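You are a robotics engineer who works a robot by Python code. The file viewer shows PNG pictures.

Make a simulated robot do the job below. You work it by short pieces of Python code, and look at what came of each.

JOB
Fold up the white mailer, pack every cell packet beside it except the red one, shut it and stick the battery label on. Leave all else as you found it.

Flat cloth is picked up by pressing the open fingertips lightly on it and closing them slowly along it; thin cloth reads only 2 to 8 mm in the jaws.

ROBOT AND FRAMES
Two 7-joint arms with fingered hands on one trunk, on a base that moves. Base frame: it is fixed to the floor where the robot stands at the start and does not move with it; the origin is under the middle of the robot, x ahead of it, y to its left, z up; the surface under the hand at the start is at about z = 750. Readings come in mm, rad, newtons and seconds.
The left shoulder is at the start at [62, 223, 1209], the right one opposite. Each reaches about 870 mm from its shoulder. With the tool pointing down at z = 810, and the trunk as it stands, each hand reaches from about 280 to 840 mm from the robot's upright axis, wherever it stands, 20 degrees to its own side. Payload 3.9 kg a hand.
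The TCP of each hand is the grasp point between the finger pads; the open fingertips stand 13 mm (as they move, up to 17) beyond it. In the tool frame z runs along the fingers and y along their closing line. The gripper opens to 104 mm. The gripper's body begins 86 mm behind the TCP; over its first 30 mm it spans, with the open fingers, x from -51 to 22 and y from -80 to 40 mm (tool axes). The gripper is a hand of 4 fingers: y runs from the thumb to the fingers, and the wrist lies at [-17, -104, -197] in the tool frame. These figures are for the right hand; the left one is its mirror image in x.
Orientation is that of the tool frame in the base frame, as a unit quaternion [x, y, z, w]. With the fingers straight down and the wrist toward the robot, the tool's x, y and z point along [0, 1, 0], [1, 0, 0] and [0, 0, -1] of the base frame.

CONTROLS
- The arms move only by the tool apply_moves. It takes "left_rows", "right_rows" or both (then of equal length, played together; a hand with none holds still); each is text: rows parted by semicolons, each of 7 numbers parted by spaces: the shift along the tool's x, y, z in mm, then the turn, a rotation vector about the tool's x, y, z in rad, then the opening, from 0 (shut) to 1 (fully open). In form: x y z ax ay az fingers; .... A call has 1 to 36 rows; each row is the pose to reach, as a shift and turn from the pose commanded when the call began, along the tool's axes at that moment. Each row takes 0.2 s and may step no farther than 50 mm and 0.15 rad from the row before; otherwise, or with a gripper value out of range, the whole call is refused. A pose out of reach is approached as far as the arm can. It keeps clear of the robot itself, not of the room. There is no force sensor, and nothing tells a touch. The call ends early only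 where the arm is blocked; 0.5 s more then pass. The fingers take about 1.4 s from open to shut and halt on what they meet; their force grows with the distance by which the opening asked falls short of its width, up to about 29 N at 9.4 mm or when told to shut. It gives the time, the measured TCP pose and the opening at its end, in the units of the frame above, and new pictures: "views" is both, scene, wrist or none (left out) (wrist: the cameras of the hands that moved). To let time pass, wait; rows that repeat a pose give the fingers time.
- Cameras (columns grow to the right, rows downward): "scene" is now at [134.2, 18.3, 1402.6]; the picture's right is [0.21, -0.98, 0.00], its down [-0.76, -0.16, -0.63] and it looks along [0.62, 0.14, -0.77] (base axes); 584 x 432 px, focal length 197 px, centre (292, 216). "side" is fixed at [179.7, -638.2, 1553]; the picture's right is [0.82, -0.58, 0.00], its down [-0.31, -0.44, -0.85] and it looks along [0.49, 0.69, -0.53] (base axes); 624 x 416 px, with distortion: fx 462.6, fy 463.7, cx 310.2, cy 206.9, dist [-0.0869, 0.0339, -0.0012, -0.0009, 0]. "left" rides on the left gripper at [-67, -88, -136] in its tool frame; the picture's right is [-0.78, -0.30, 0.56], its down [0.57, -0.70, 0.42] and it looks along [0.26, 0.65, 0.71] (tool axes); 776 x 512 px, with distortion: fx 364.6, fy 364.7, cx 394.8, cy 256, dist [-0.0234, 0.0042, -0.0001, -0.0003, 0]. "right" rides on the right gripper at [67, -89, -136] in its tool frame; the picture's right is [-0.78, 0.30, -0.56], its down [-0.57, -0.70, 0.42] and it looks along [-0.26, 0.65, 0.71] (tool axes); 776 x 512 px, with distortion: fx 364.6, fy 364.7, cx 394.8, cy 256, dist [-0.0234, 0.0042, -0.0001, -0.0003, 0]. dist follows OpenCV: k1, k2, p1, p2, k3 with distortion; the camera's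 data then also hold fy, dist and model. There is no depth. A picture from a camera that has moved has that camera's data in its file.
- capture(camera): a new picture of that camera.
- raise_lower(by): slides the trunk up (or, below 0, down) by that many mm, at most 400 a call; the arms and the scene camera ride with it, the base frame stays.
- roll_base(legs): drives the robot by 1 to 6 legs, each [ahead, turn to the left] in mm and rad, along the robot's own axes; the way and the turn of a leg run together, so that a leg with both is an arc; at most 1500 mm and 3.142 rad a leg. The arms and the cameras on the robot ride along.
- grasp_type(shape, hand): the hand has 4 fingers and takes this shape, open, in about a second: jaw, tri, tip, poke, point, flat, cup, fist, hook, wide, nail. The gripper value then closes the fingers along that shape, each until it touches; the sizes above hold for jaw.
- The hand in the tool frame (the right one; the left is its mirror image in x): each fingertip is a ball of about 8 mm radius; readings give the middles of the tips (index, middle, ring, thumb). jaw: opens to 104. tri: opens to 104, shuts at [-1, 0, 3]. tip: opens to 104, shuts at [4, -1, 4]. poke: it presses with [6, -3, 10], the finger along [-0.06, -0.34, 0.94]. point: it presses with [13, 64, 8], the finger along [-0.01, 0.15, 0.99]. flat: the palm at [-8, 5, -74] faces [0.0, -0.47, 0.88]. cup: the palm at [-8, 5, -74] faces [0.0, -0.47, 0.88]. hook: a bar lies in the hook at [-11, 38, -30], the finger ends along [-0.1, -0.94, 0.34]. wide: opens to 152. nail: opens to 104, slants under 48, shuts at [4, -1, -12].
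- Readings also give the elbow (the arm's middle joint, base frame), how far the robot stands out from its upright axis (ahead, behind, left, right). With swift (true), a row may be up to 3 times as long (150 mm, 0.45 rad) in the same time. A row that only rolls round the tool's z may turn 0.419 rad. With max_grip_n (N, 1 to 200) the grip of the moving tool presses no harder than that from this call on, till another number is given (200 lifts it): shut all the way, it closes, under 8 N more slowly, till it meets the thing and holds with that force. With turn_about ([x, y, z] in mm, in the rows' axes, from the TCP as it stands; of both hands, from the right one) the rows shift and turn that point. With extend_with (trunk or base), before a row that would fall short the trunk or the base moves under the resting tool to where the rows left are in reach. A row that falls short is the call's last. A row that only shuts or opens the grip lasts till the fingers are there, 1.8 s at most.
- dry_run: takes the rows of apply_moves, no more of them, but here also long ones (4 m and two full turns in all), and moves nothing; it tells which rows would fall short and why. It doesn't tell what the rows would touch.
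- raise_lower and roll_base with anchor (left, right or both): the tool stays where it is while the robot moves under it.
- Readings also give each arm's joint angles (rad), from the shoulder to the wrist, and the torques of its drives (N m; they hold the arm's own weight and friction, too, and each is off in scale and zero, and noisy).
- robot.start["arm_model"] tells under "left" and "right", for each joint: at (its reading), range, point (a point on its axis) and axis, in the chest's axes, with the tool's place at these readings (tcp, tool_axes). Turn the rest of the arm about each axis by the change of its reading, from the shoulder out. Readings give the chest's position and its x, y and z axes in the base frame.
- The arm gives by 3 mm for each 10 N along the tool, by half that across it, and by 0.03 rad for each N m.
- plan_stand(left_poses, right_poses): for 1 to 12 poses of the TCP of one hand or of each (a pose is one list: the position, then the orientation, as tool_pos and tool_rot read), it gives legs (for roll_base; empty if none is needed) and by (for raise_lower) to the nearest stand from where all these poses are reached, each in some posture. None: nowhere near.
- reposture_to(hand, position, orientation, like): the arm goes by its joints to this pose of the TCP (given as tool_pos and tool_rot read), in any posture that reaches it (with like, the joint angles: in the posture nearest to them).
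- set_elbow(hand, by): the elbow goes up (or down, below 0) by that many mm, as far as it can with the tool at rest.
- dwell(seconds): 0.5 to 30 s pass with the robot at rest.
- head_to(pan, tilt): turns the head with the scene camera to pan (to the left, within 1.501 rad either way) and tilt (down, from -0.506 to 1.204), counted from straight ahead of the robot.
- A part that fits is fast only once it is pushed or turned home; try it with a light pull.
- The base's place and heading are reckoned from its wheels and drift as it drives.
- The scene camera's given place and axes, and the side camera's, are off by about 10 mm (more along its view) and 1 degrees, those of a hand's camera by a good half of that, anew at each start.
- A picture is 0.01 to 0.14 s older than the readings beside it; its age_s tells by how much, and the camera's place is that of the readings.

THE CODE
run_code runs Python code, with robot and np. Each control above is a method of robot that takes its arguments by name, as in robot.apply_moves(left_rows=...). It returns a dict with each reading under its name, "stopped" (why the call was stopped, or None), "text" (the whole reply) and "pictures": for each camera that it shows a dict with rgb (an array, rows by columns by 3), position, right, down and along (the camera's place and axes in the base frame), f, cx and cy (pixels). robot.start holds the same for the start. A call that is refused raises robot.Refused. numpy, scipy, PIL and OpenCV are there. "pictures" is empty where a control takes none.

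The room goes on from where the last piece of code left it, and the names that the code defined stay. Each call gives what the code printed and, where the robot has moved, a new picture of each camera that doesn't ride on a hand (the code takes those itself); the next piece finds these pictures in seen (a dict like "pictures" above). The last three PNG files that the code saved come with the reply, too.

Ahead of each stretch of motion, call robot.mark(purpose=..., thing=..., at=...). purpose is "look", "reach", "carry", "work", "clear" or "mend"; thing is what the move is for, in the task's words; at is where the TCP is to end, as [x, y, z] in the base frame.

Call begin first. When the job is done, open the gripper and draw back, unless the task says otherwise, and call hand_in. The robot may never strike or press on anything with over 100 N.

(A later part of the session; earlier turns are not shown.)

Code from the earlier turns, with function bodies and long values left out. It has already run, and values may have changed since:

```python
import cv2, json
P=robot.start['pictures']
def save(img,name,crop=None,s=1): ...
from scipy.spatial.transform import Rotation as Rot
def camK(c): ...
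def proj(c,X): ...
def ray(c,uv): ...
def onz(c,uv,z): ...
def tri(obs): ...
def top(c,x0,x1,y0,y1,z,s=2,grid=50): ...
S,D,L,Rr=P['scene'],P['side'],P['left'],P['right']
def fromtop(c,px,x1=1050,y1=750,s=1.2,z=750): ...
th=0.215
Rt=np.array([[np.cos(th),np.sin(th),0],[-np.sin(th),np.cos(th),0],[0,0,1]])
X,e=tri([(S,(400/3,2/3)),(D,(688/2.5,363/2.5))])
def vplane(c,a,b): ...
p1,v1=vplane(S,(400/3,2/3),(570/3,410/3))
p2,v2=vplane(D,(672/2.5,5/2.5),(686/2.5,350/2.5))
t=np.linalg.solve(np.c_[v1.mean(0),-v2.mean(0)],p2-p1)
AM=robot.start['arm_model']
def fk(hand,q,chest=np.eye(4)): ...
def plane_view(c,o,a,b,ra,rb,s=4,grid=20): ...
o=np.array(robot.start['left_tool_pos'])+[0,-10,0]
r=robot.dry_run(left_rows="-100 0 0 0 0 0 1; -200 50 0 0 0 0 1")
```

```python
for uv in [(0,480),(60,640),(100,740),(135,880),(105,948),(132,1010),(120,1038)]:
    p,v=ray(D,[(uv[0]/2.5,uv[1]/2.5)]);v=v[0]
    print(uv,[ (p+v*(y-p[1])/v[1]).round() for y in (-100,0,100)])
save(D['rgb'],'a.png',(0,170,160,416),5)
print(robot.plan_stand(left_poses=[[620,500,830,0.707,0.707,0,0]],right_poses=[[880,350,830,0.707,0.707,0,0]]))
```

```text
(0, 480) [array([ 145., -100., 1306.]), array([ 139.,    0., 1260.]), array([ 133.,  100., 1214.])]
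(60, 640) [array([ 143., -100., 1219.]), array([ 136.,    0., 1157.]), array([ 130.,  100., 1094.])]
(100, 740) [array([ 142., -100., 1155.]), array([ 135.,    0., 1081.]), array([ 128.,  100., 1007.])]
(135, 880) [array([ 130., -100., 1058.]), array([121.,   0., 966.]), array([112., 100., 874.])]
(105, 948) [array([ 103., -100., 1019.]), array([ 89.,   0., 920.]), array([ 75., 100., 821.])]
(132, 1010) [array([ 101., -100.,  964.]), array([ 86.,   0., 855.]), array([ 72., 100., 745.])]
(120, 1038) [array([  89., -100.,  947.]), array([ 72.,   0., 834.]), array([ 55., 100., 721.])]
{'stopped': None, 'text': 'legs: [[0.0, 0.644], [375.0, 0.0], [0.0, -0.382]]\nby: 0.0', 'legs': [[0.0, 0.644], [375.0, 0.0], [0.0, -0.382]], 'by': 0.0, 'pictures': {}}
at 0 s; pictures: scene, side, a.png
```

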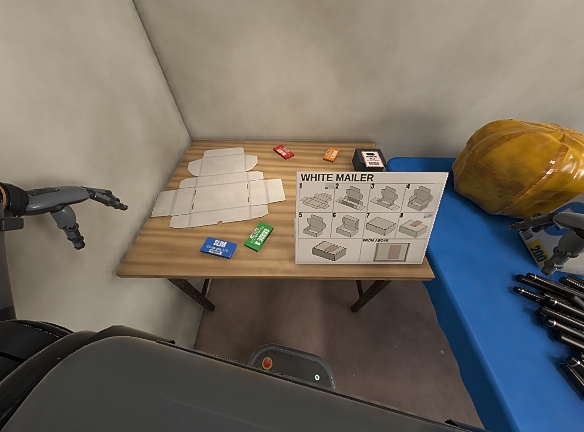

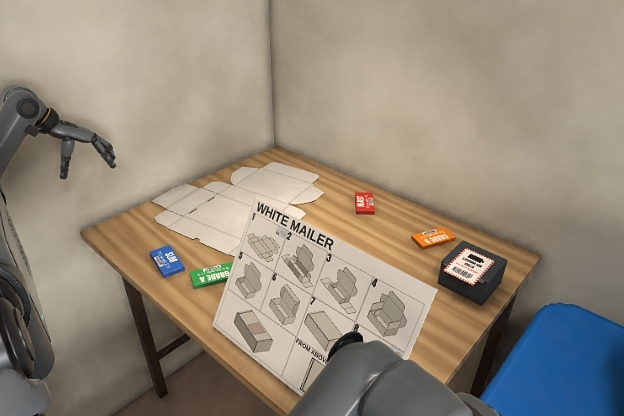

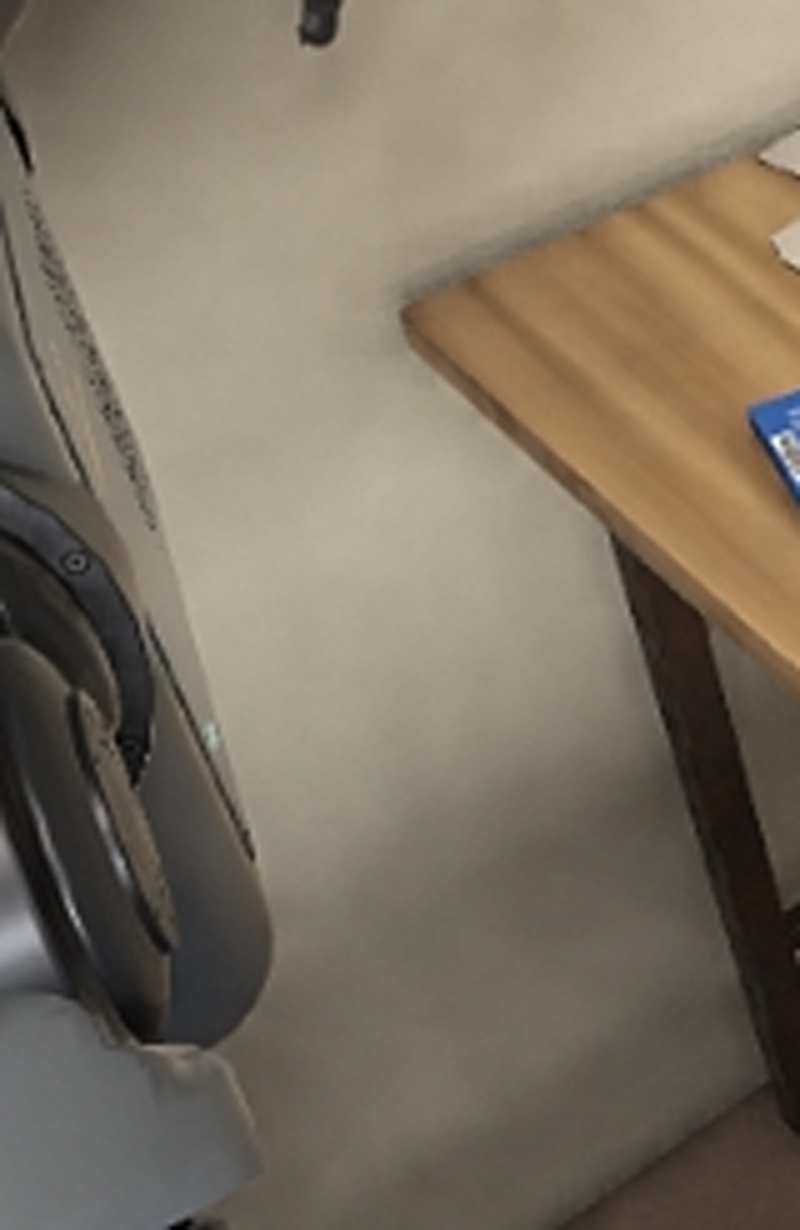

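```python
from scipy.optimize import least_squares
def Rz(a): 
    a=np.radians(a);return np.array([[np.cos(a),-np.sin(a),0],[np.sin(a),np.cos(a),0],[0,0,1.]])
def Rx(a): return Rot.from_euler('x',a,degrees=True).as_matrix()
def Ry(a): return Rot.from_euler('y',a,degrees=True).as_matrix()
def HT(R=np.eye(3),p=(0,0,0)):
    T=np.eye(4);T[:3,:3]=R;T[:3,3]=p;return T
def ap(T,p): return np.asarray(p,float)@T[:3,:3].T+T[:3,3]
inv=np.linalg.inv
R0=np.array([[0,1,0],[1,0,0],[0,0,-1.]])
def ori(yaw=0,pitch=0,roll=0):
    # pitch>0: fingers point forward (wrist back/low, thumb side low); roll>0: wrist leans to the right
    return Rz(yaw)@Rx(roll)@Ry(-pitch)@R0
TT=HT(Rz(np.degrees(th)))   # table frame -> base
ZT=808.
def swivel(hand,pts):
    s,e,w=pts[1],pts[3],pts[5]
    n=(w-s)/np.linalg.norm(w-s); d=np.array([0,0,-1.]);d=d-n*(d@n);d/=np.linalg.norm(d)
    o=np.cross(n,d)*(1 if hand=='left' else -1)
    return np.degrees(np.arctan2((e-s)@o,(e-s)@d))
def ik(hand,T,chest,q0,sw=None,it=60):
    q=np.array(q0,float);rg=np.array(AM[hand]['range'])
    for k in range(it):
        F,pts,ax=fk(hand,q,chest)
        e=np.r_[T[:3,3]-F[:3,3],200*Rot.from_matrix(T[:3,:3]@F[:3,:3].T).as_rotvec()]
        J=np.r_[np.cross(ax,F[:3,3]-pts).T,200*ax.T]
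        if sw is not None:
            s0=swivel(hand,pts);g=np.zeros(7)
            for i in range(4):
                dq=q.copy();dq[i]+=1e-4;g[i]=(swivel(hand,fk(hand,dq,chest)[1])-s0)/1e-4
            e=np.r_[e,(sw-s0)];J=np.r_[J,g[None]]
        if np.linalg.norm(e)<0.05:break
        dq=J.T@np.linalg.solve(J@J.T+25*np.eye(len(e)),e)
        dq*=min(1,0.3/np.abs(dq).max())
        q=np.clip(q+dq,rg[:,0],rg[:,1])
    return q,np.linalg.norm(e[:6])
def d_card(p):
    # p in table frame
    X,Y,Z=p[...,0],p[...,1],p[...,2]
    n=np.array([252,150.])/np.hypot(252,150)
    a=np.abs(X-570)*n[0]+(Z-1062)*n[1]
    t=np.abs(X-570)*n[1]-(Z-1062)*n[0]
    a=np.where(t<0,np.hypot(X-570,Z-1062),a)
    b=np.maximum(Y+18,-465-Y)
    return np.where((a>0)&(b>0),np.hypot(a,b),np.maximum(a,b))
def arm_spheres(pts):
    out=[]
    for t in np.linspace(0,1,7): out.append(np.r_[pts[1]*(1-t)+pts[3]*t,60])
    for t in np.linspace(0,1,10): out.append(np.r_[pts[3]*(1-t)+pts[5]*t,55-10*t])
    out.append(np.r_[pts[6],38])
    return np.array(out)
def clear(hand,q,chest):
    F,pts,_=fk(hand,q,chest);s=arm_spheres(pts);p=ap(inv(TT),s[:,:3])
    return (d_card(p)-s[:,3]).min(),(545-p[:,1]-s[:,3]).min()
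print(swivel('left',fk('left',AM['left']['at'])[1]),swivel('right',fk('right',AM['right']['at'])[1]))
B=HT(Rz(23),(640,429,ZT))
def tipT(p,R,tip):
    return HT(R,np.array(p,float)-R@np.array(tip,float))
th_n=(0,-28,-10)
keys=[('right','front',tipT((-150,-30,8),ori(0,15),th_n)),('right','wing',tipT((190,-165,8),ori(50,15),th_n)),('right','back',tipT((50,-60,50),ori(90,0),th_n)),
('right','flapR',tipT((0,-265,8),ori(70,10),th_n)),('right','pinchR',HT(ori(90),(0,-115,30))),('left','hold',HT(ori(0),(20,60,12))),('left','pinchR',HT(ori(-90),(0,-115,30))),('right','pinchL',HT(ori(90),(0,115,30))),('left','pinchL',HT(ori(-90),(0,30,30)))]
for st in [(260,140,20,130),(260,170,20,200),(280,170,30,200),(260,200,11,200)]:
    ch=TT@HT(Rz(st[2]),(st[0],st[1],1205+st[3]))
    print(st)
    for h,n,T in keys:
        o=[]
        for sw in (15,36,70):
            q,e=ik(h,B@T,ch,AM['right']['at'],sw)
            c=clear(h,q,ch)
            o.append('e%3.0f c%4.0f w%4.0f j4 %.1f j6 %.1f j7 %.1f'%(e,c[0],c[1],q[3],q[5],q[6]))
        print('  %5s %7s'%(h,n),' | '.join(o))
```

```text
35.91236250578293 36.031477070089345
(260, 140, 20, 130)
  right   front e  0 c  38 w 313 j4 1.7 j6 -1.3 j7 1.8 | e  0 c -11 w 313 j4 1.8 j6 -1.5 j7 2.0 | e  0 c   2 w 313 j4 1.8 j6 -1.6 j7 2.4
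  right    wing e  0 c -29 w 428 j4 1.0 j6 -0.8 j7 -1.0 | e  0 c -14 w 428 j4 1.0 j6 -0.6 j7 -0.9 | e  0 c  39 w 428 j4 1.1 j6 -0.4 j7 -0.8
  right    back e  0 c -36 w 314 j4 1.5 j6 -1.3 j7 -1.0 | e  0 c -29 w 314 j4 1.5 j6 -1.2 j7 -0.9 | e  0 c  55 w 314 j4 1.6 j6 -0.8 j7 -0.7
  right   flapR e  0 c -69 w 531 j4 1.7 j6 -1.3 j7 -1.3 | e  0 c -56 w 532 j4 1.7 j6 -1.1 j7 -1.2 | e  0 c -24 w 531 j4 1.7 j6 -0.8 j7 -1.1
  right  pinchR e  0 c -54 w 404 j4 1.7 j6 -1.4 j7 -1.1 | e  0 c -40 w 404 j4 1.8 j6 -1.2 j7 -1.0 | e  0 c  30 w 404 j4 1.8 j6 -0.8 j7 -0.8
   left    hold e  0 c 316 w  61 j4 1.6 j6 -1.0 j7 0.8 | e  0 c 316 w  -6 j4 1.6 j6 -1.0 j7 1.0 | e  0 c 316 w -76 j4 1.6 j6 -1.0 j7 1.5
   left  pinchR e  0 c 245 w 102 j4 1.2 j6 -1.2 j7 -1.0 | e  0 c 245 w  56 j4 1.3 j6 -1.1 j7 -0.9 | e  0 c 245 w  11 j4 1.3 j6 -0.8 j7 -0.7
  right  pinchL e  0 c  -1 w 178 j4 1.3 j6 -1.1 j7 -0.7 | e  0 c -25 w 178 j4 1.4 j6 -1.0 j7 -0.6 | e  0 c  64 w 178 j4 1.4 j6 -0.7 j7 -0.3
   left  pinchL e  0 c 375 w  56 j4 1.4 j6 -1.4 j7 -1.2 | e  0 c 375 w  -1 j4 1.5 j6 -1.2 j7 -1.1 | e  0 c 375 w -68 j4 1.5 j6 -0.9 j7 -1.0
(260, 170, 20, 200)
  right   front e  0 c  67 w 313 j4 1.5 j6 -1.1 j7 1.9 | e  0 c  31 w 313 j4 1.5 j6 -1.3 j7 2.1 | e  0 c  33 w 313 j4 1.6 j6 -1.5 j7 2.5
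  right    wing e298 c 152 w 432 j4 0.0 j6 -0.8 j7 -1.7 | e 11 c  86 w 431 j4 0.5 j6 -0.6 j7 -1.5 | e  1 c 103 w 428 j4 0.4 j6 -0.7 j7 -1.6
  right    back e  0 c  19 w 314 j4 1.3 j6 -1.2 j7 -1.2 | e  0 c  25 w 314 j4 1.3 j6 -1.0 j7 -1.1 | e  0 c  87 w 314 j4 1.4 j6 -0.7 j7 -0.9
  right   flapR e  0 c -38 w 501 j4 1.4 j6 -1.3 j7 -1.5 | e  0 c -30 w 501 j4 1.4 j6 -1.1 j7 -1.5 | e  0 c   5 w 501 j4 1.4 j6 -0.8 j7 -1.4
  right  pinchR e  0 c -19 w 404 j4 1.5 j6 -1.3 j7 -1.3 | e  0 c  -6 w 404 j4 1.5 j6 -1.1 j7 -1.2 | e  0 c  53 w 404 j4 1.6 j6 -0.8 j7 -1.0
   left    hold e  0 c 316 w  45 j4 1.3 j6 -0.8 j7 1.0 | e  0 c 316 w  -9 j4 1.3 j6 -0.8 j7 1.2 | e  0 c 316 w -61 j4 1.3 j6 -0.8 j7 1.7
   left  pinchR e  0 c 245 w  79 j4 0.9 j6 -1.0 j7 -1.1 | e  0 c 245 w  75 j4 0.9 j6 -0.9 j7 -1.0 | e  0 c 245 w  50 j4 0.9 j6 -0.7 j7 -0.9
  right  pinchL e  0 c  53 w 178 j4 1.2 j6 -1.0 j7 -0.9 | e  0 c  43 w 178 j4 1.2 j6 -0.8 j7 -0.7 | e  0 c  98 w 178 j4 1.3 j6 -0.5 j7 -0.5
   left  pinchL e  0 c 375 w  42 j4 1.2 j6 -1.2 j7 -1.3 | e  0 c 375 w  -3 j4 1.2 j6 -1.1 j7 -1.2 | e  0 c 375 w -53 j4 1.2 j6 -0.8 j7 -1.1
(280, 170, 30, 200)
  right   front e  0 c  34 w 313 j4 1.6 j6 -1.3 j7 2.1 | e  0 c   3 w 313 j4 1.6 j6 -1.5 j7 2.3 | e  0 c  69 w 313 j4 1.7 j6 -1.7 j7 2.7
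  right    wing e  0 c  25 w 428 j4 1.0 j6 -0.8 j7 -1.3 | e  0 c  37 w 428 j4 1.0 j6 -0.6 j7 -1.2 | e  0 c  81 w 428 j4 1.0 j6 -0.4 j7 -1.2
  right    back e  0 c   8 w 314 j4 1.5 j6 -1.2 j7 -1.2 | e  0 c  17 w 314 j4 1.6 j6 -1.1 j7 -1.0 | e  0 c  96 w 314 j4 1.6 j6 -0.7 j7 -0.8
  right   flapR e  0 c -38 w 475 j4 1.5 j6 -1.3 j7 -1.6 | e  0 c -31 w 476 j4 1.5 j6 -1.1 j7 -1.5 | e  0 c   5 w 476 j4 1.5 j6 -0.8 j7 -1.4
  right  pinchR e  0 c -18 w 404 j4 1.7 j6 -1.3 j7 -1.4 | e  0 c  -7 w 404 j4 1.7 j6 -1.1 j7 -1.2 | e  0 c  57 w 404 j4 1.8 j6 -0.8 j7 -1.0
   left    hold e  0 c 316 w  54 j4 1.2 j6 -0.8 j7 0.9 | e  0 c 316 w   2 j4 1.2 j6 -0.8 j7 1.2 | e  0 c 316 w -48 j4 1.3 j6 -0.8 j7 1.7
   left  pinchR e  0 c 245 w  82 j4 0.7 j6 -0.9 j7 -1.2 | e  0 c 245 w  81 j4 0.7 j6 -0.8 j7 -1.1 | e  0 c 245 w  81 j4 0.7 j6 -0.7 j7 -1.1
  right  pinchL e  0 c  27 w 178 j4 1.4 j6 -1.0 j7 -0.8 | e  0 c  24 w 178 j4 1.5 j6 -0.8 j7 -0.6 | e  0 c 112 w 178 j4 1.5 j6 -0.5 j7 -0.2
   left  pinchL e  0 c 375 w  49 j4 1.1 j6 -1.2 j7 -1.3 | e  0 c 375 w  10 j4 1.1 j6 -1.1 j7 -1.2 | e  0 c 375 w -34 j4 1.1 j6 -0.8 j7 -1.2
(260, 200, 11, 200)
  right   front e  0 c  89 w 313 j4 1.5 j6 -1.0 j7 1.9 | e  0 c  56 w 313 j4 1.5 j6 -1.2 j7 2.0 | e  0 c  31 w 313 j4 1.6 j6 -1.4 j7 2.4
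  right    wing e304 c 178 w 414 j4 0.1 j6 -0.7 j7 -1.8 | e 29 c  82 w 434 j4 0.4 j6 -0.7 j7 -1.5 | e 25 c  84 w 429 j4 0.4 j6 -0.7 j7 -1.5
  right    back e  0 c  34 w 314 j4 1.2 j6 -1.2 j7 -1.3 | e  0 c  32 w 314 j4 1.2 j6 -1.1 j7 -1.2 | e  0 c  79 w 314 j4 1.2 j6 -0.8 j7 -1.1
  right   flapR e  0 c -35 w 490 j4 1.2 j6 -1.3 j7 -1.6 | e  0 c -28 w 490 j4 1.3 j6 -1.1 j7 -1.5 | e  0 c   3 w 490 j4 1.3 j6 -0.8 j7 -1.5
  right  pinchR e  0 c -11 w 404 j4 1.4 j6 -1.3 j7 -1.4 | e  0 c  -5 w 404 j4 1.4 j6 -1.2 j7 -1.3 | e  0 c  46 w 404 j4 1.5 j6 -0.8 j7 -1.1
   left    hold e  0 c 316 w  11 j4 1.4 j6 -0.8 j7 1.1 | e  0 c 316 w -43 j4 1.4 j6 -0.9 j7 1.3 | e  0 c 316 w -91 j4 1.4 j6 -0.9 j7 1.8
   left  pinchR e  0 c 245 w  52 j4 1.1 j6 -1.0 j7 -1.0 | e  0 c 245 w  36 j4 1.1 j6 -0.8 j7 -0.8 | e  0 c 245 w   6 j4 1.1 j6 -0.6 j7 -0.7
  right  pinchL e  0 c  75 w 178 j4 1.1 j6 -1.0 j7 -1.0 | e  0 c  60 w 178 j4 1.1 j6 -0.8 j7 -0.8 | e  0 c  97 w 178 j4 1.2 j6 -0.6 j7 -0.7
   left  pinchL e  0 c 375 w  14 j4 1.4 j6 -1.2 j7 -1.2 | e  0 c 375 w -38 j4 1.4 j6 -1.0 j7 -1.1 | e  0 c 375 w -95 j4 1.4 j6 -0.7 j7 -0.9
at 0 s; pictures: none, as the robot has not moved
```

```python
from scipy.spatial.transform import Slerp
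ST={'r':robot.start}
CMD={}; GR={'left':1.0,'right':1.0}
def meas(h,r=None):
    r=r or ST['r']; return HT(Rot.from_quat(r[h+'_tool_rot']).as_matrix(),r[h+'_tool_pos'])
def chestT(r=None):
    r=r or ST['r']; return HT(Rot.from_matrix(np.array(r['chest axes']).T).as_matrix(),r['chest position'])
def tips(h,r=None):
    r=r or ST['r']; return ap(meas(h,r),np.array(r[h+'_fingertips']))
def sync(h):
    A=[];Bp=[]
    tp=np.array(ST['r'][h+'_fingertips'],float)
    for d in [(900.3,0,0),(-900.6,0,0),(0,900.2,0),(0,-900.7,0),(0,0,900.4),(0,0,-900.9)]:
        r=robot.dry_run(**{h+'_rows':'%f %f %f 0 0 0 %f'%(*d,GR[h])})
        k=[k for k in r if k.startswith(h+' fingertips')][0]
        A+=list(tp+d);Bp+=r[k]
    A=np.array(A);Bp=np.array(Bp)
    R,_=Rot.align_vectors(Bp-Bp.mean(0),A-A.mean(0));R=R.as_matrix()
    CMD[h]=HT(R,Bp.mean(0)-R@A.mean(0))
    return CMD[h]
def interp(A,Bm,t):
    rv=Rot.from_matrix(A[:3,:3].T@Bm[:3,:3]).as_rotvec()
    return HT(A[:3,:3]@Rot.from_rotvec(rv*t).as_matrix(),A[:3,3]*(1-t)+Bm[:3,3]*t)
def dist(A,Bm): return np.linalg.norm(A[:3,3]-Bm[:3,3]),np.linalg.norm(Rot.from_matrix(A[:3,:3].T@Bm[:3,:3]).as_rotvec())
def path(h,wps,start=None,g0=None,v=35,w=0.12):
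    # wps: (T,grip[,step mm]) -> list of (T,grip), one per row
    A=CMD[h] if start is None else start; g=GR[h] if g0 is None else g0; out=[]
    for wp in wps:
        T=wp[0];g1=g if wp[1] is None else wp[1];vv=wp[2] if len(wp)>2 else v
        d,a=dist(A,T);n=max(1,int(np.ceil(max(d/vv,a/w,abs(g1-g)/0.14)-1e-6)))
        out+=[(interp(A,T,(i+1)/n),g+(g1-g)*(i+1)/n) for i in range(n)]
        A=T;g=g1
    return out
def rowtxt(h,rows):
    I=inv(CMD[h]);o=[]
    for T,g in rows:
        E=I@T;o.append('%.2f %.2f %.2f %.5f %.5f %.5f %.4f'%(*E[:3,3],*Rot.from_matrix(E[:3,:3]).as_rotvec(),min(1,max(0,g))))
    return '; '.join(o)
def pad(a,n): return a+[a[-1]]*(n-len(a))
LOG=[]
def upd(r):
    ST['r']=r; LOG.append(r)
    return r
def rep(hs=('left','right'),F=None):
    r=ST['r'];F=inv(B if F is None else F)
    for h in hs:
        M=meas(h);q=r[h+'_joint angles'];pts=fk(h,q,chestT())[1]
        print(h,r[h+'_shape'],'w',r[h+'_gripper_width'],'tcp',ap(F,M[:3,3]),'err',F[:3,:3]@(M[:3,3]-CMD[h][:3,3]),'%.3f'%dist(M,CMD[h])[1],'sw %.0f'%swivel(h,pts),'clr %.0f %.0f'%clear(h,q,chestT()),'q',q)
        print('   tips',ap(F,tips(h)).round(1).tolist())
def play(left=None,right=None,views='none',dry=False,**kw):
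    R={h:x for h,x in (('left',left),('right',right)) if x}
    n=max(len(x) for x in R.values());R={h:pad(x,n) for h,x in R.items()}
    if dry:
        idx=np.unique(np.linspace(0,n-1,min(n,36)).round().astype(int))
        r=robot.dry_run(**{h+'_rows':rowtxt(h,[x[i] for i in idx]) for h,x in R.items()})
        print('DRY',[l for l in r['text'].split('\n') if 'fingertips' not in l]);return r
    for i in range(0,n,36):
        r=upd(robot.apply_moves(views=views if i+36>=n else 'none',**{h+'_rows':rowtxt(h,x[i:i+36]) for h,x in R.items()},**kw))
        for h,x in R.items(): CMD[h],GR[h]=x[i:i+36][-1]
        extra=[k for k in r if k not in robot.start and k!='pictures']
        if r['stopped'] or extra:
            print('STOP',r['stopped'],{k:r[k] for k in extra})
            if r['stopped'] or any('short' in k for k in extra):
                for h in R: sync(h)
                break
    return r
def simq(h,rows,q0,chest,sw):
    q=q0;c=[]
    for T,g in rows:
        q,e=ik(h,T,chest,q,sw);c.append((e,)+clear(h,q,chest))
    c=np.array(c);return q,c[:,0].max(),c[:,1].min(),c[:,2].min()
for h in ('left','right'): sync(h);print(CMD[h].round(3).tolist())
def basepath(legs,p=(0,0,0)):
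    x,y,a=p;o=[]
    for d,t in legs:
        for i in range(20):
            a+=t/40;x+=d/20*np.cos(a);y+=d/20*np.sin(a);a+=t/40;o.append((x,y,a))
    return o
legs=[[50,0.86],[240,-0.26]]
bp=basepath(legs);print(Rt[:2,:2]@bp[-1][:2],np.degrees(bp[-1][2]-th))
ch0=HT(p=(0,0,1385))
readyL=HT(ori(-30),(400,70,1040));readyR=HT(ori(25),(390,-170,1110))
for sw in (15,36):
  for h,T in (('left',readyL),('right',readyR)):
    q,e=ik(h,T,ch0,AM[h]['at'],sw)
    c=np.array([clear(h,q,HT(Rz(np.degrees(a)),(x,y,1385))) for x,y,a in bp])
    print(sw,h,e,q,c.min(0),c[-1])
```

```text
[[0.0, 1.0, 0.0, 308.842], [1.0, -0.0, -0.001, 519.318], [-0.001, 0.0, -1.0, 1020.454], [0.0, 0.0, 0.0, 1.0]]
[[0.0, 1.0, -0.0, 484.892], [1.0, -0.0, 0.0, -497.942], [0.0, -0.0, -1.0, 1008.327], [0.0, 0.0, 0.0, 1.0]]
[255.6 128.2] 22.058875112536782
15 left 0.0010017342462620813 [-0.2  0.4 -0.7  2.4  0.1 -1.4  0.2] [217.2  56.6] [373.   56.6]
15 right 42.193184422870644 [-0.2  0.3 -0.3  2.5  0.2 -1.6  0. ] [ 90.7 449.5] [ 90.7 451.4]
36 left 0.00011001297584727128 [ 0.   0.7 -0.8  2.4  0.2 -1.3  0.5] [217.2 -37. ] [373. -37.]
36 right 60.1515557476598 [-0.2  0.7 -0.3  2.5  0.4 -1.5  0.3] [ 94.  460.2] [ 94.  462.8]
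at 0 s; pictures: scene, side
```

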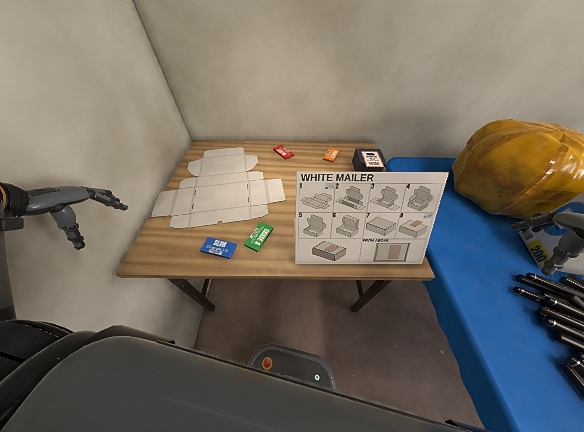

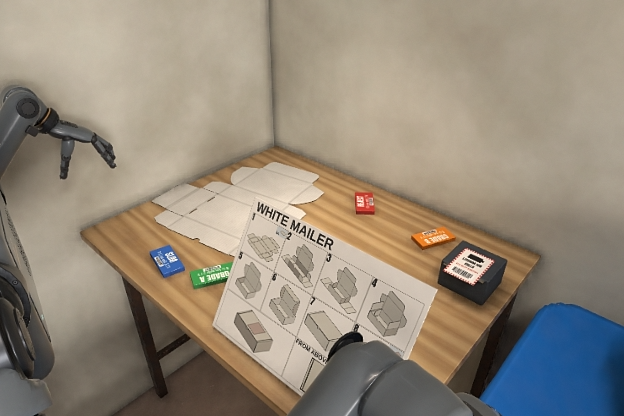

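```python
robot.mark(purpose='reach',thing='white mailer',at=[450,70,1020])
r=upd(robot.raise_lower(by=180,anchor='left'));print(r['text'])
for h in ('left','right'): sync(h)
rep(F=np.eye(4))
readyL=HT(ori(-30),(450,70,1020));readyR=HT(ori(25),(480,-170,1125))
rl=path('left',[(HT(ori(-12),(425,340,1020)),1),(readyL,0.3)],v=40)
rr=path('right',[(HT(ori(12),(510,-330,1150)),1),(readyR,1)],v=30)
play(rl,rr,dry=True)
print(simq('left',rl,r['left_joint angles'],chestT(),36),simq('right',rr,r['right_joint angles'],chestT(),36))
```

```text
clock: 3.4
left_tool_pos: [308.3, 519.9, 1019.8]
left_tool_rot: [0.707, 0.707, 0.0, 0.0]
left_gripper_width: 103.6
left_shape: jaw
left_fingertips: [[-12.4, 58.3, 3.0], [11.3, 59.9, 4.2], [35.1, 60.6, 0.7], [-0.4, -59.5, 0.9]]
left_joint angles: [-0.513, 0.304, 0.663, 2.19, 0.869, -1.325, -0.449]
left_joint torques: [0.18, 8.41, 4.74, 6.48, -0.38, 0.47, 0.13]
left_elbow: [-62.3, 322.4, 1143.3]
right_tool_pos: [484.8, -499.1, 1187.8]
right_tool_rot: [0.707, 0.707, 0.0, 0.0]
right_gripper_width: 103.4
right_shape: jaw
right_fingertips: [[11.8, 59.0, 3.0], [-10.8, 60.0, 3.7], [-34.8, 60.2, 0.5], [-0.2, -60.2, 1.0]]
right_joint angles: [-0.003, 0.796, 0.476, 2.028, 0.901, -1.569, 0.026]
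right_joint torques: [9.23, 7.6, 5.36, 3.08, -0.6, 0.38, 0.07]
right_elbow: [96.8, -436.3, 1192.1]
trunk travel left (down, up): [-840.0, 100.0]
robot x, y, heading: [2.7, 0.7, -0.0]
stands out: [563.0, 235.0, 581.0, 550.0]
chest position: [1.8, -1.2, 1386.4]
chest axes: [[1.0, 0.0, -0.0001], [0.0, 1.0, 0.0], [0.0001, 0.0, 1.0]]
head pan, tilt: [0.215, 0.883]
left jaw w 103.6 tcp [ 308.3  519.9 1019.8] err [-0.5  0.6 -0.7] 0.001 sw 37 clr 510 22 q [-0.513, 0.304, 0.663, 2.19, 0.869, -1.325, -0.449]
   tips [[366.6, 507.5, 1016.8], [368.2, 531.2, 1015.6], [368.9, 555.0, 1019.1], [248.8, 519.5, 1018.9]]
right jaw w 103.4 tcp [ 484.8 -499.1 1187.8] err [-0.1 -1.  -0.7] 0.000 sw 36 clr 373 719 q [-0.003, 0.796, 0.476, 2.028, 0.901, -1.569, 0.026]
   tips [[543.8, -487.3, 1184.8], [544.8, -509.9, 1184.1], [545.0, -533.9, 1187.3], [424.6, -499.3, 1186.8]]
DRY ['every row is in reach']
(array([ 0.1,  0.6, -0.7,  2.2,  0.2, -1.2,  0.5]), np.float64(0.02143297891409424), np.float64(160.5366619677984), np.float64(49.679765553843936)) (array([ 0.1,  0.6, -0.3,  2.4,  0.5, -1.5,  0.3]), np.float64(0.005609466838822522), np.float64(258.32680483411116), np.float64(719.3931234693986))
at 3 s; pictures: scene, side
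```

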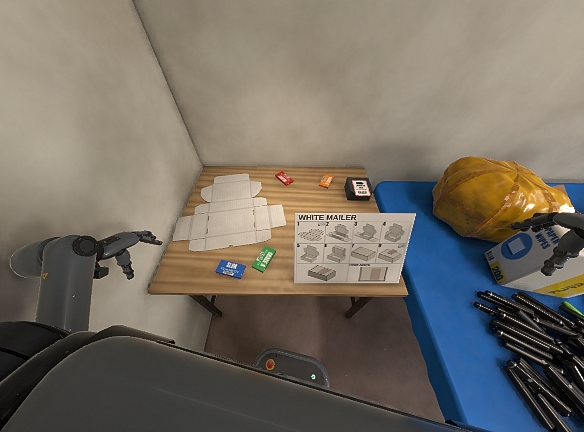

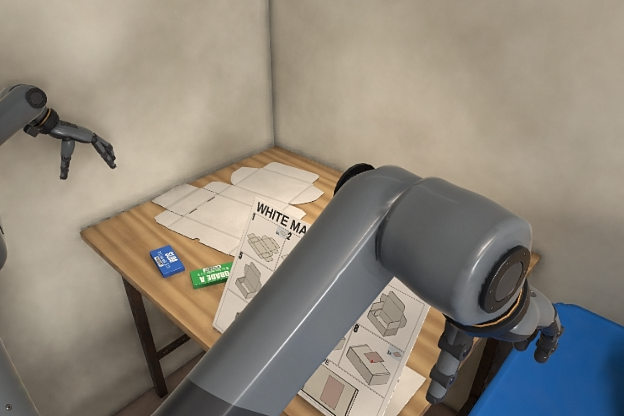

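```python
PICS={}
def snap(tag,cams=('scene','side','left','right')):
    d={}
    for c in cams:
        r=robot.capture(camera=c); d[c]=r['pictures'][c]
    d['r']=ST['r'];PICS[tag]=d;return d
PICS['s0']=dict(P,r=robot.start)
d=snap('s1')
r=play(rl,rr)
rep(F=np.eye(4));print(r['stands out'],r['left_elbow'],r['right_elbow'],r['chest position'],r['clock'])
d=snap('s2')
save(np.vstack([d['left']['rgb'],d['right']['rgb']]),'a.png',None,1.3)
```

```text
STOP None {"left joints allow a turn about the tool's z of": [4.014, -0.873], "right joints allow a turn about the tool's z of": [1.047, -3.84]}
left jaw w 31.4 tcp [ 454.    71.1 1019.1] err [ 4.   1.1 -0.9] 0.005 sw 10 clr 157 236 q [-0.075, 0.22, -0.562, 2.173, 0.094, -1.347, 0.099]
   tips [[469.4, 51.8, 1014.5], [479.7, 68.9, 1015.3], [489.9, 86.9, 1019.1], [432.3, 81.8, 1016.6]]
right jaw w 103.4 tcp [ 481.6 -169.8 1126.5] err [1.6 0.2 1.5] 0.005 sw 36 clr 258 718 q [0.108, 0.623, -0.311, 2.37, 0.538, -1.511, 0.312]
   tips [[530.2, -134.4, 1123.4], [540.6, -154.5, 1122.7], [550.8, -176.2, 1125.9], [427.0, -195.2, 1125.6]]
[563.0, 235.0, 339.0, 457.0] [71.9, 271.3, 1102.2] [128.1, -385.2, 1154.1] [-0.0, -0.1, 1386.9] 7.1
at 7 s; pictures: scene, side, a.png
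```

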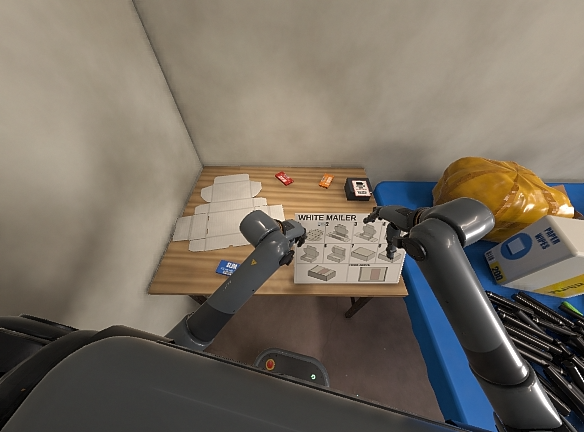

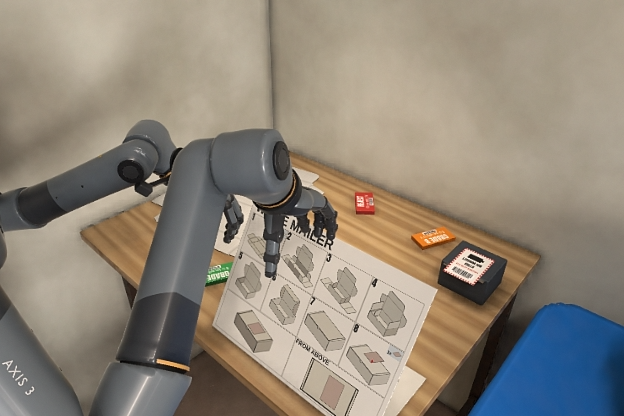

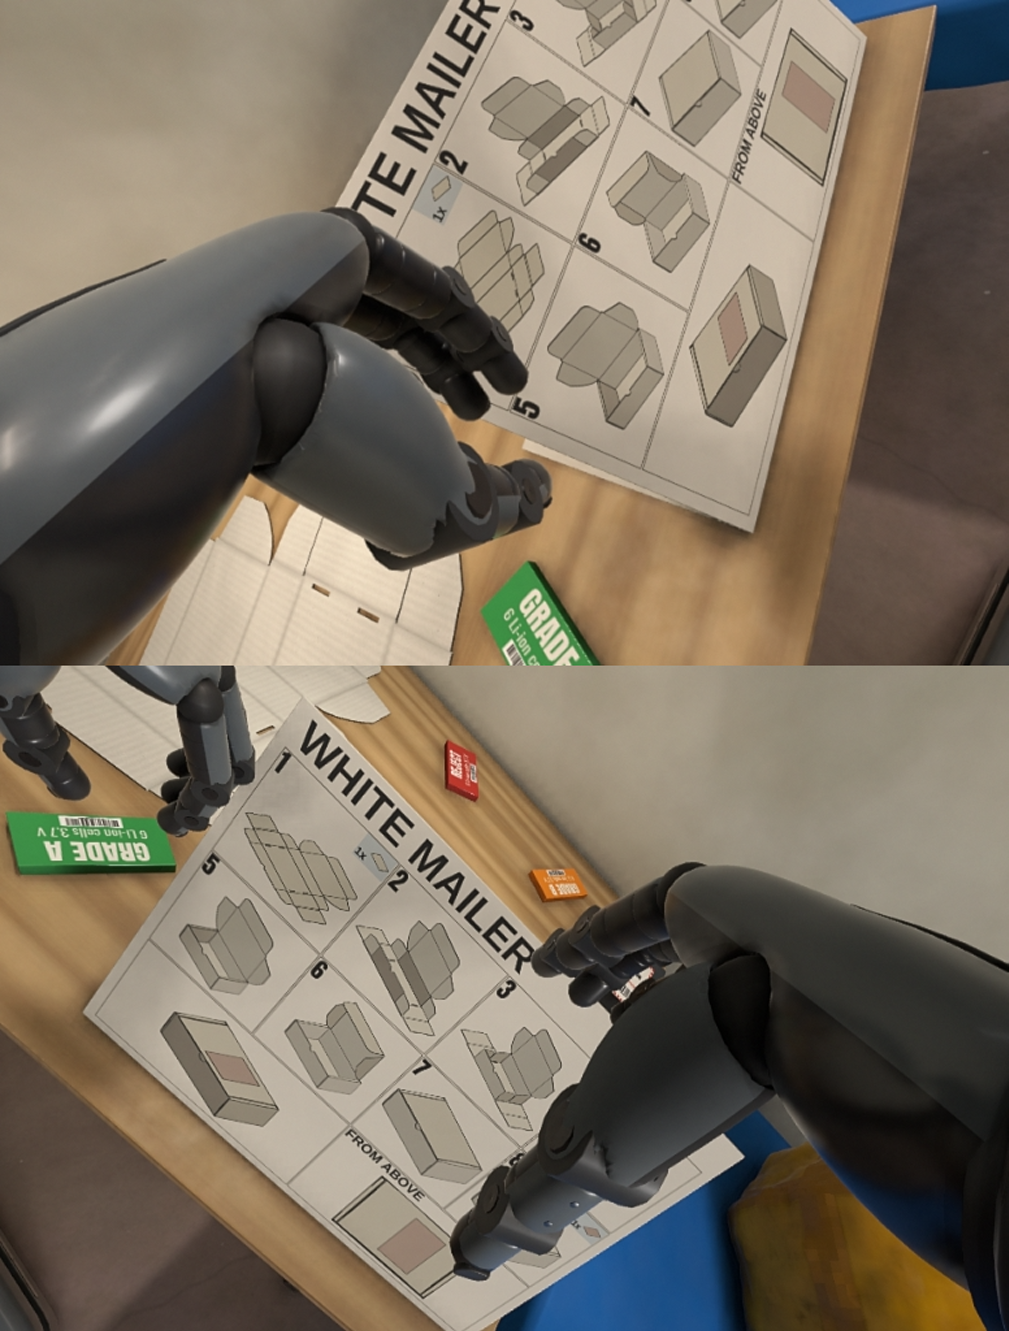

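```python
r1=PICS['s1']['r']
for h,rows in (('left',rl),('right',rr)):
    q,e,_,_=simq(h,rows,r1[h+'_joint angles'],chestT(r1),None);print(h,q.round(2).tolist(),swivel(h,fk(h,q)[1]))
for h in ('left','right'):
    c=np.array([clear(h,ST['r'][h+'_joint angles'],HT(Rz(np.degrees(a)),(x,y,1387))) for x,y,a in bp]);print(h,c.min(0),c[-1])
    print(ap(inv(TT),ap(HT(Rz(np.degrees(bp[-1][2])),(bp[-1][0],bp[-1][1],0)),meas(h)[:3,3])))
```

```text
left [-0.14, 0.08, -0.51, 2.18, 0.03, -1.38, -0.04] 0.7910798349877273
right [0.1, 0.62, -0.31, 2.38, 0.53, -1.51, 0.3] 35.4701419300609
left [161.5  78.6] [383.9  78.6]
[ 649.7  364.6 1019.1]
right [ 42.5 408.1] [ 42.5 417.8]
[ 765.8  151.7 1126.5]
at 7 s; pictures: none, as the robot has not moved
```

```python
robot.mark(purpose='reach',thing='white mailer',at=[557,495,1019])
r=upd(robot.roll_base(legs=legs));print(r['text'])
for h in ('left','right'): sync(h)
rep()
d=snap('s3')
save(np.vstack([d['left']['rgb'],d['right']['rgb']]),'a.png',None,1.3)
```

```text
clock: 11.5
left_tool_pos: [569.7, 471.4, 1018.2]
left_tool_rot: [0.693, 0.721, -0.001, -0.001]
left_gripper_width: 31.7
left_shape: jaw
left_fingertips: [[-8.7, 23.4, 4.2], [10.9, 23.4, 3.7], [31.6, 23.3, -0.1], [-1.5, -24.1, 2.6]]
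left_joint angles: [-0.075, 0.222, -0.56, 2.173, 0.101, -1.346, 0.094]
left_joint torques: [7.79, -1.61, 1.37, 7.38, -0.78, 0.58, 0.07]
left_elbow: [139.6, 438.5, 1102.2]
right_tool_pos: [720.2, 283.9, 1126.9]
right_tool_rot: [0.282, 0.959, -0.001, 0.0]
right_gripper_width: 103.4
right_shape: jaw
right_fingertips: [[11.8, 59.0, 3.0], [-10.8, 60.0, 3.7], [-34.8, 60.2, 0.5], [-0.2, -60.2, 1.0]]
right_joint angles: [0.108, 0.623, -0.311, 2.372, 0.539, -1.513, 0.312]
right_joint torques: [10.45, 1.54, 4.95, 3.85, -0.89, 0.41, 0.07]
right_elbow: [538.0, -82.8, 1154.9]
trunk travel left (down, up): [-840.0, 100.0]
robot x, y, heading: [222.5, 169.2, 0.565]
stands out: [565.0, 237.0, 339.0, 458.0]
chest position: [223.1, 168.2, 1387.9]
chest axes: [[0.8438, 0.5367, -0.0016], [-0.5367, 0.8438, 0.0004], [0.0016, 0.0006, 1.0]]
head pan, tilt: [0.215, 0.883]
left jaw w 31.7 tcp [-48.1  66.5 210.2] err [ 2.4 -0.1 -0.9] 0.003 sw 11 clr 363 89 q [-0.075, 0.222, -0.56, 2.173, 0.101, -1.346, 0.094]
   tips [[-29.4, 50.1, 205.9], [-22.4, 68.4, 206.4], [-15.2, 87.8, 210.2], [-71.2, 73.6, 207.7]]
right jaw w 103.4 tcp [  17.1 -164.9  318.9] err [ 2.2 -0.8  0.1] 0.001 sw 36 clr 50 445 q [0.108, 0.623, -0.311, 2.372, 0.539, -1.513, 0.312]
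   tips [[59.3, -122.0, 315.8], [72.8, -140.1, 315.1], [86.5, -159.8, 318.3], [-32.5, -198.9, 318.0]]
at 12 s; pictures: scene, side, a.png
```

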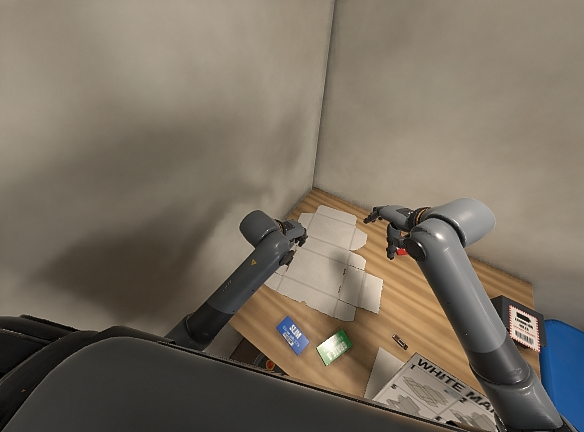

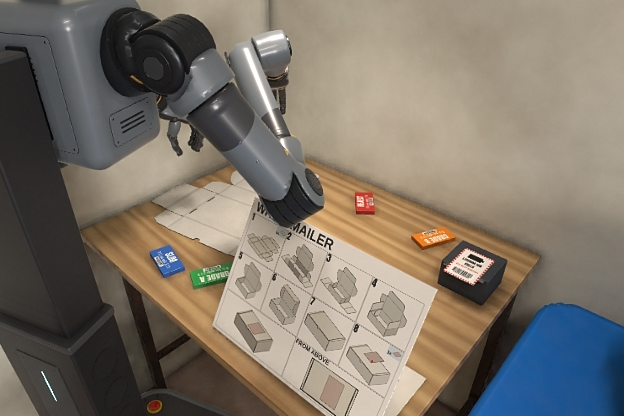

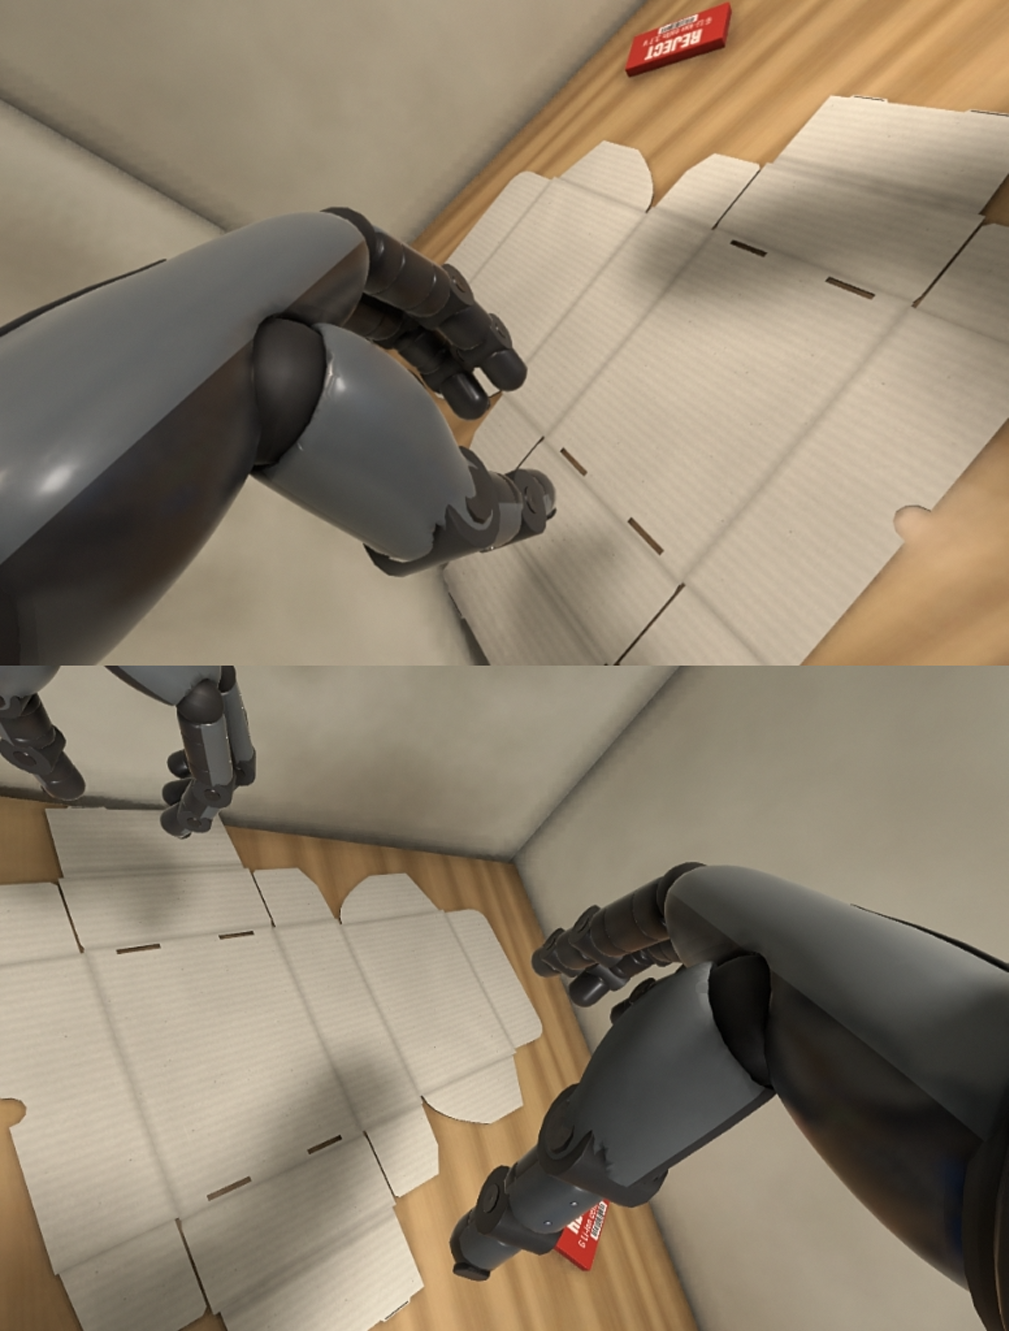

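```python
def topF(c,F,x0,x1,y0,y1,z=0,s=2,grid=50):
    c2=dict(c);I=inv(F)
    c2['position']=ap(I,c['position'])
    for k in ('right','down','along'): c2[k]=I[:3,:3]@np.array(c[k])
    return top(c2,x0,x1,y0,y1,z,s,grid)
save(topF(d['left'],B,-170,380,-290,290,2,2.2),'a.png')
save(topF(d['right'],B,-170,380,-290,290,2,2.2),'b.png')
save(d['scene']['rgb'],'c.png',(340,290,460,400),7)
```

```text
at 12 s; pictures: a.png, b.png, c.png
```

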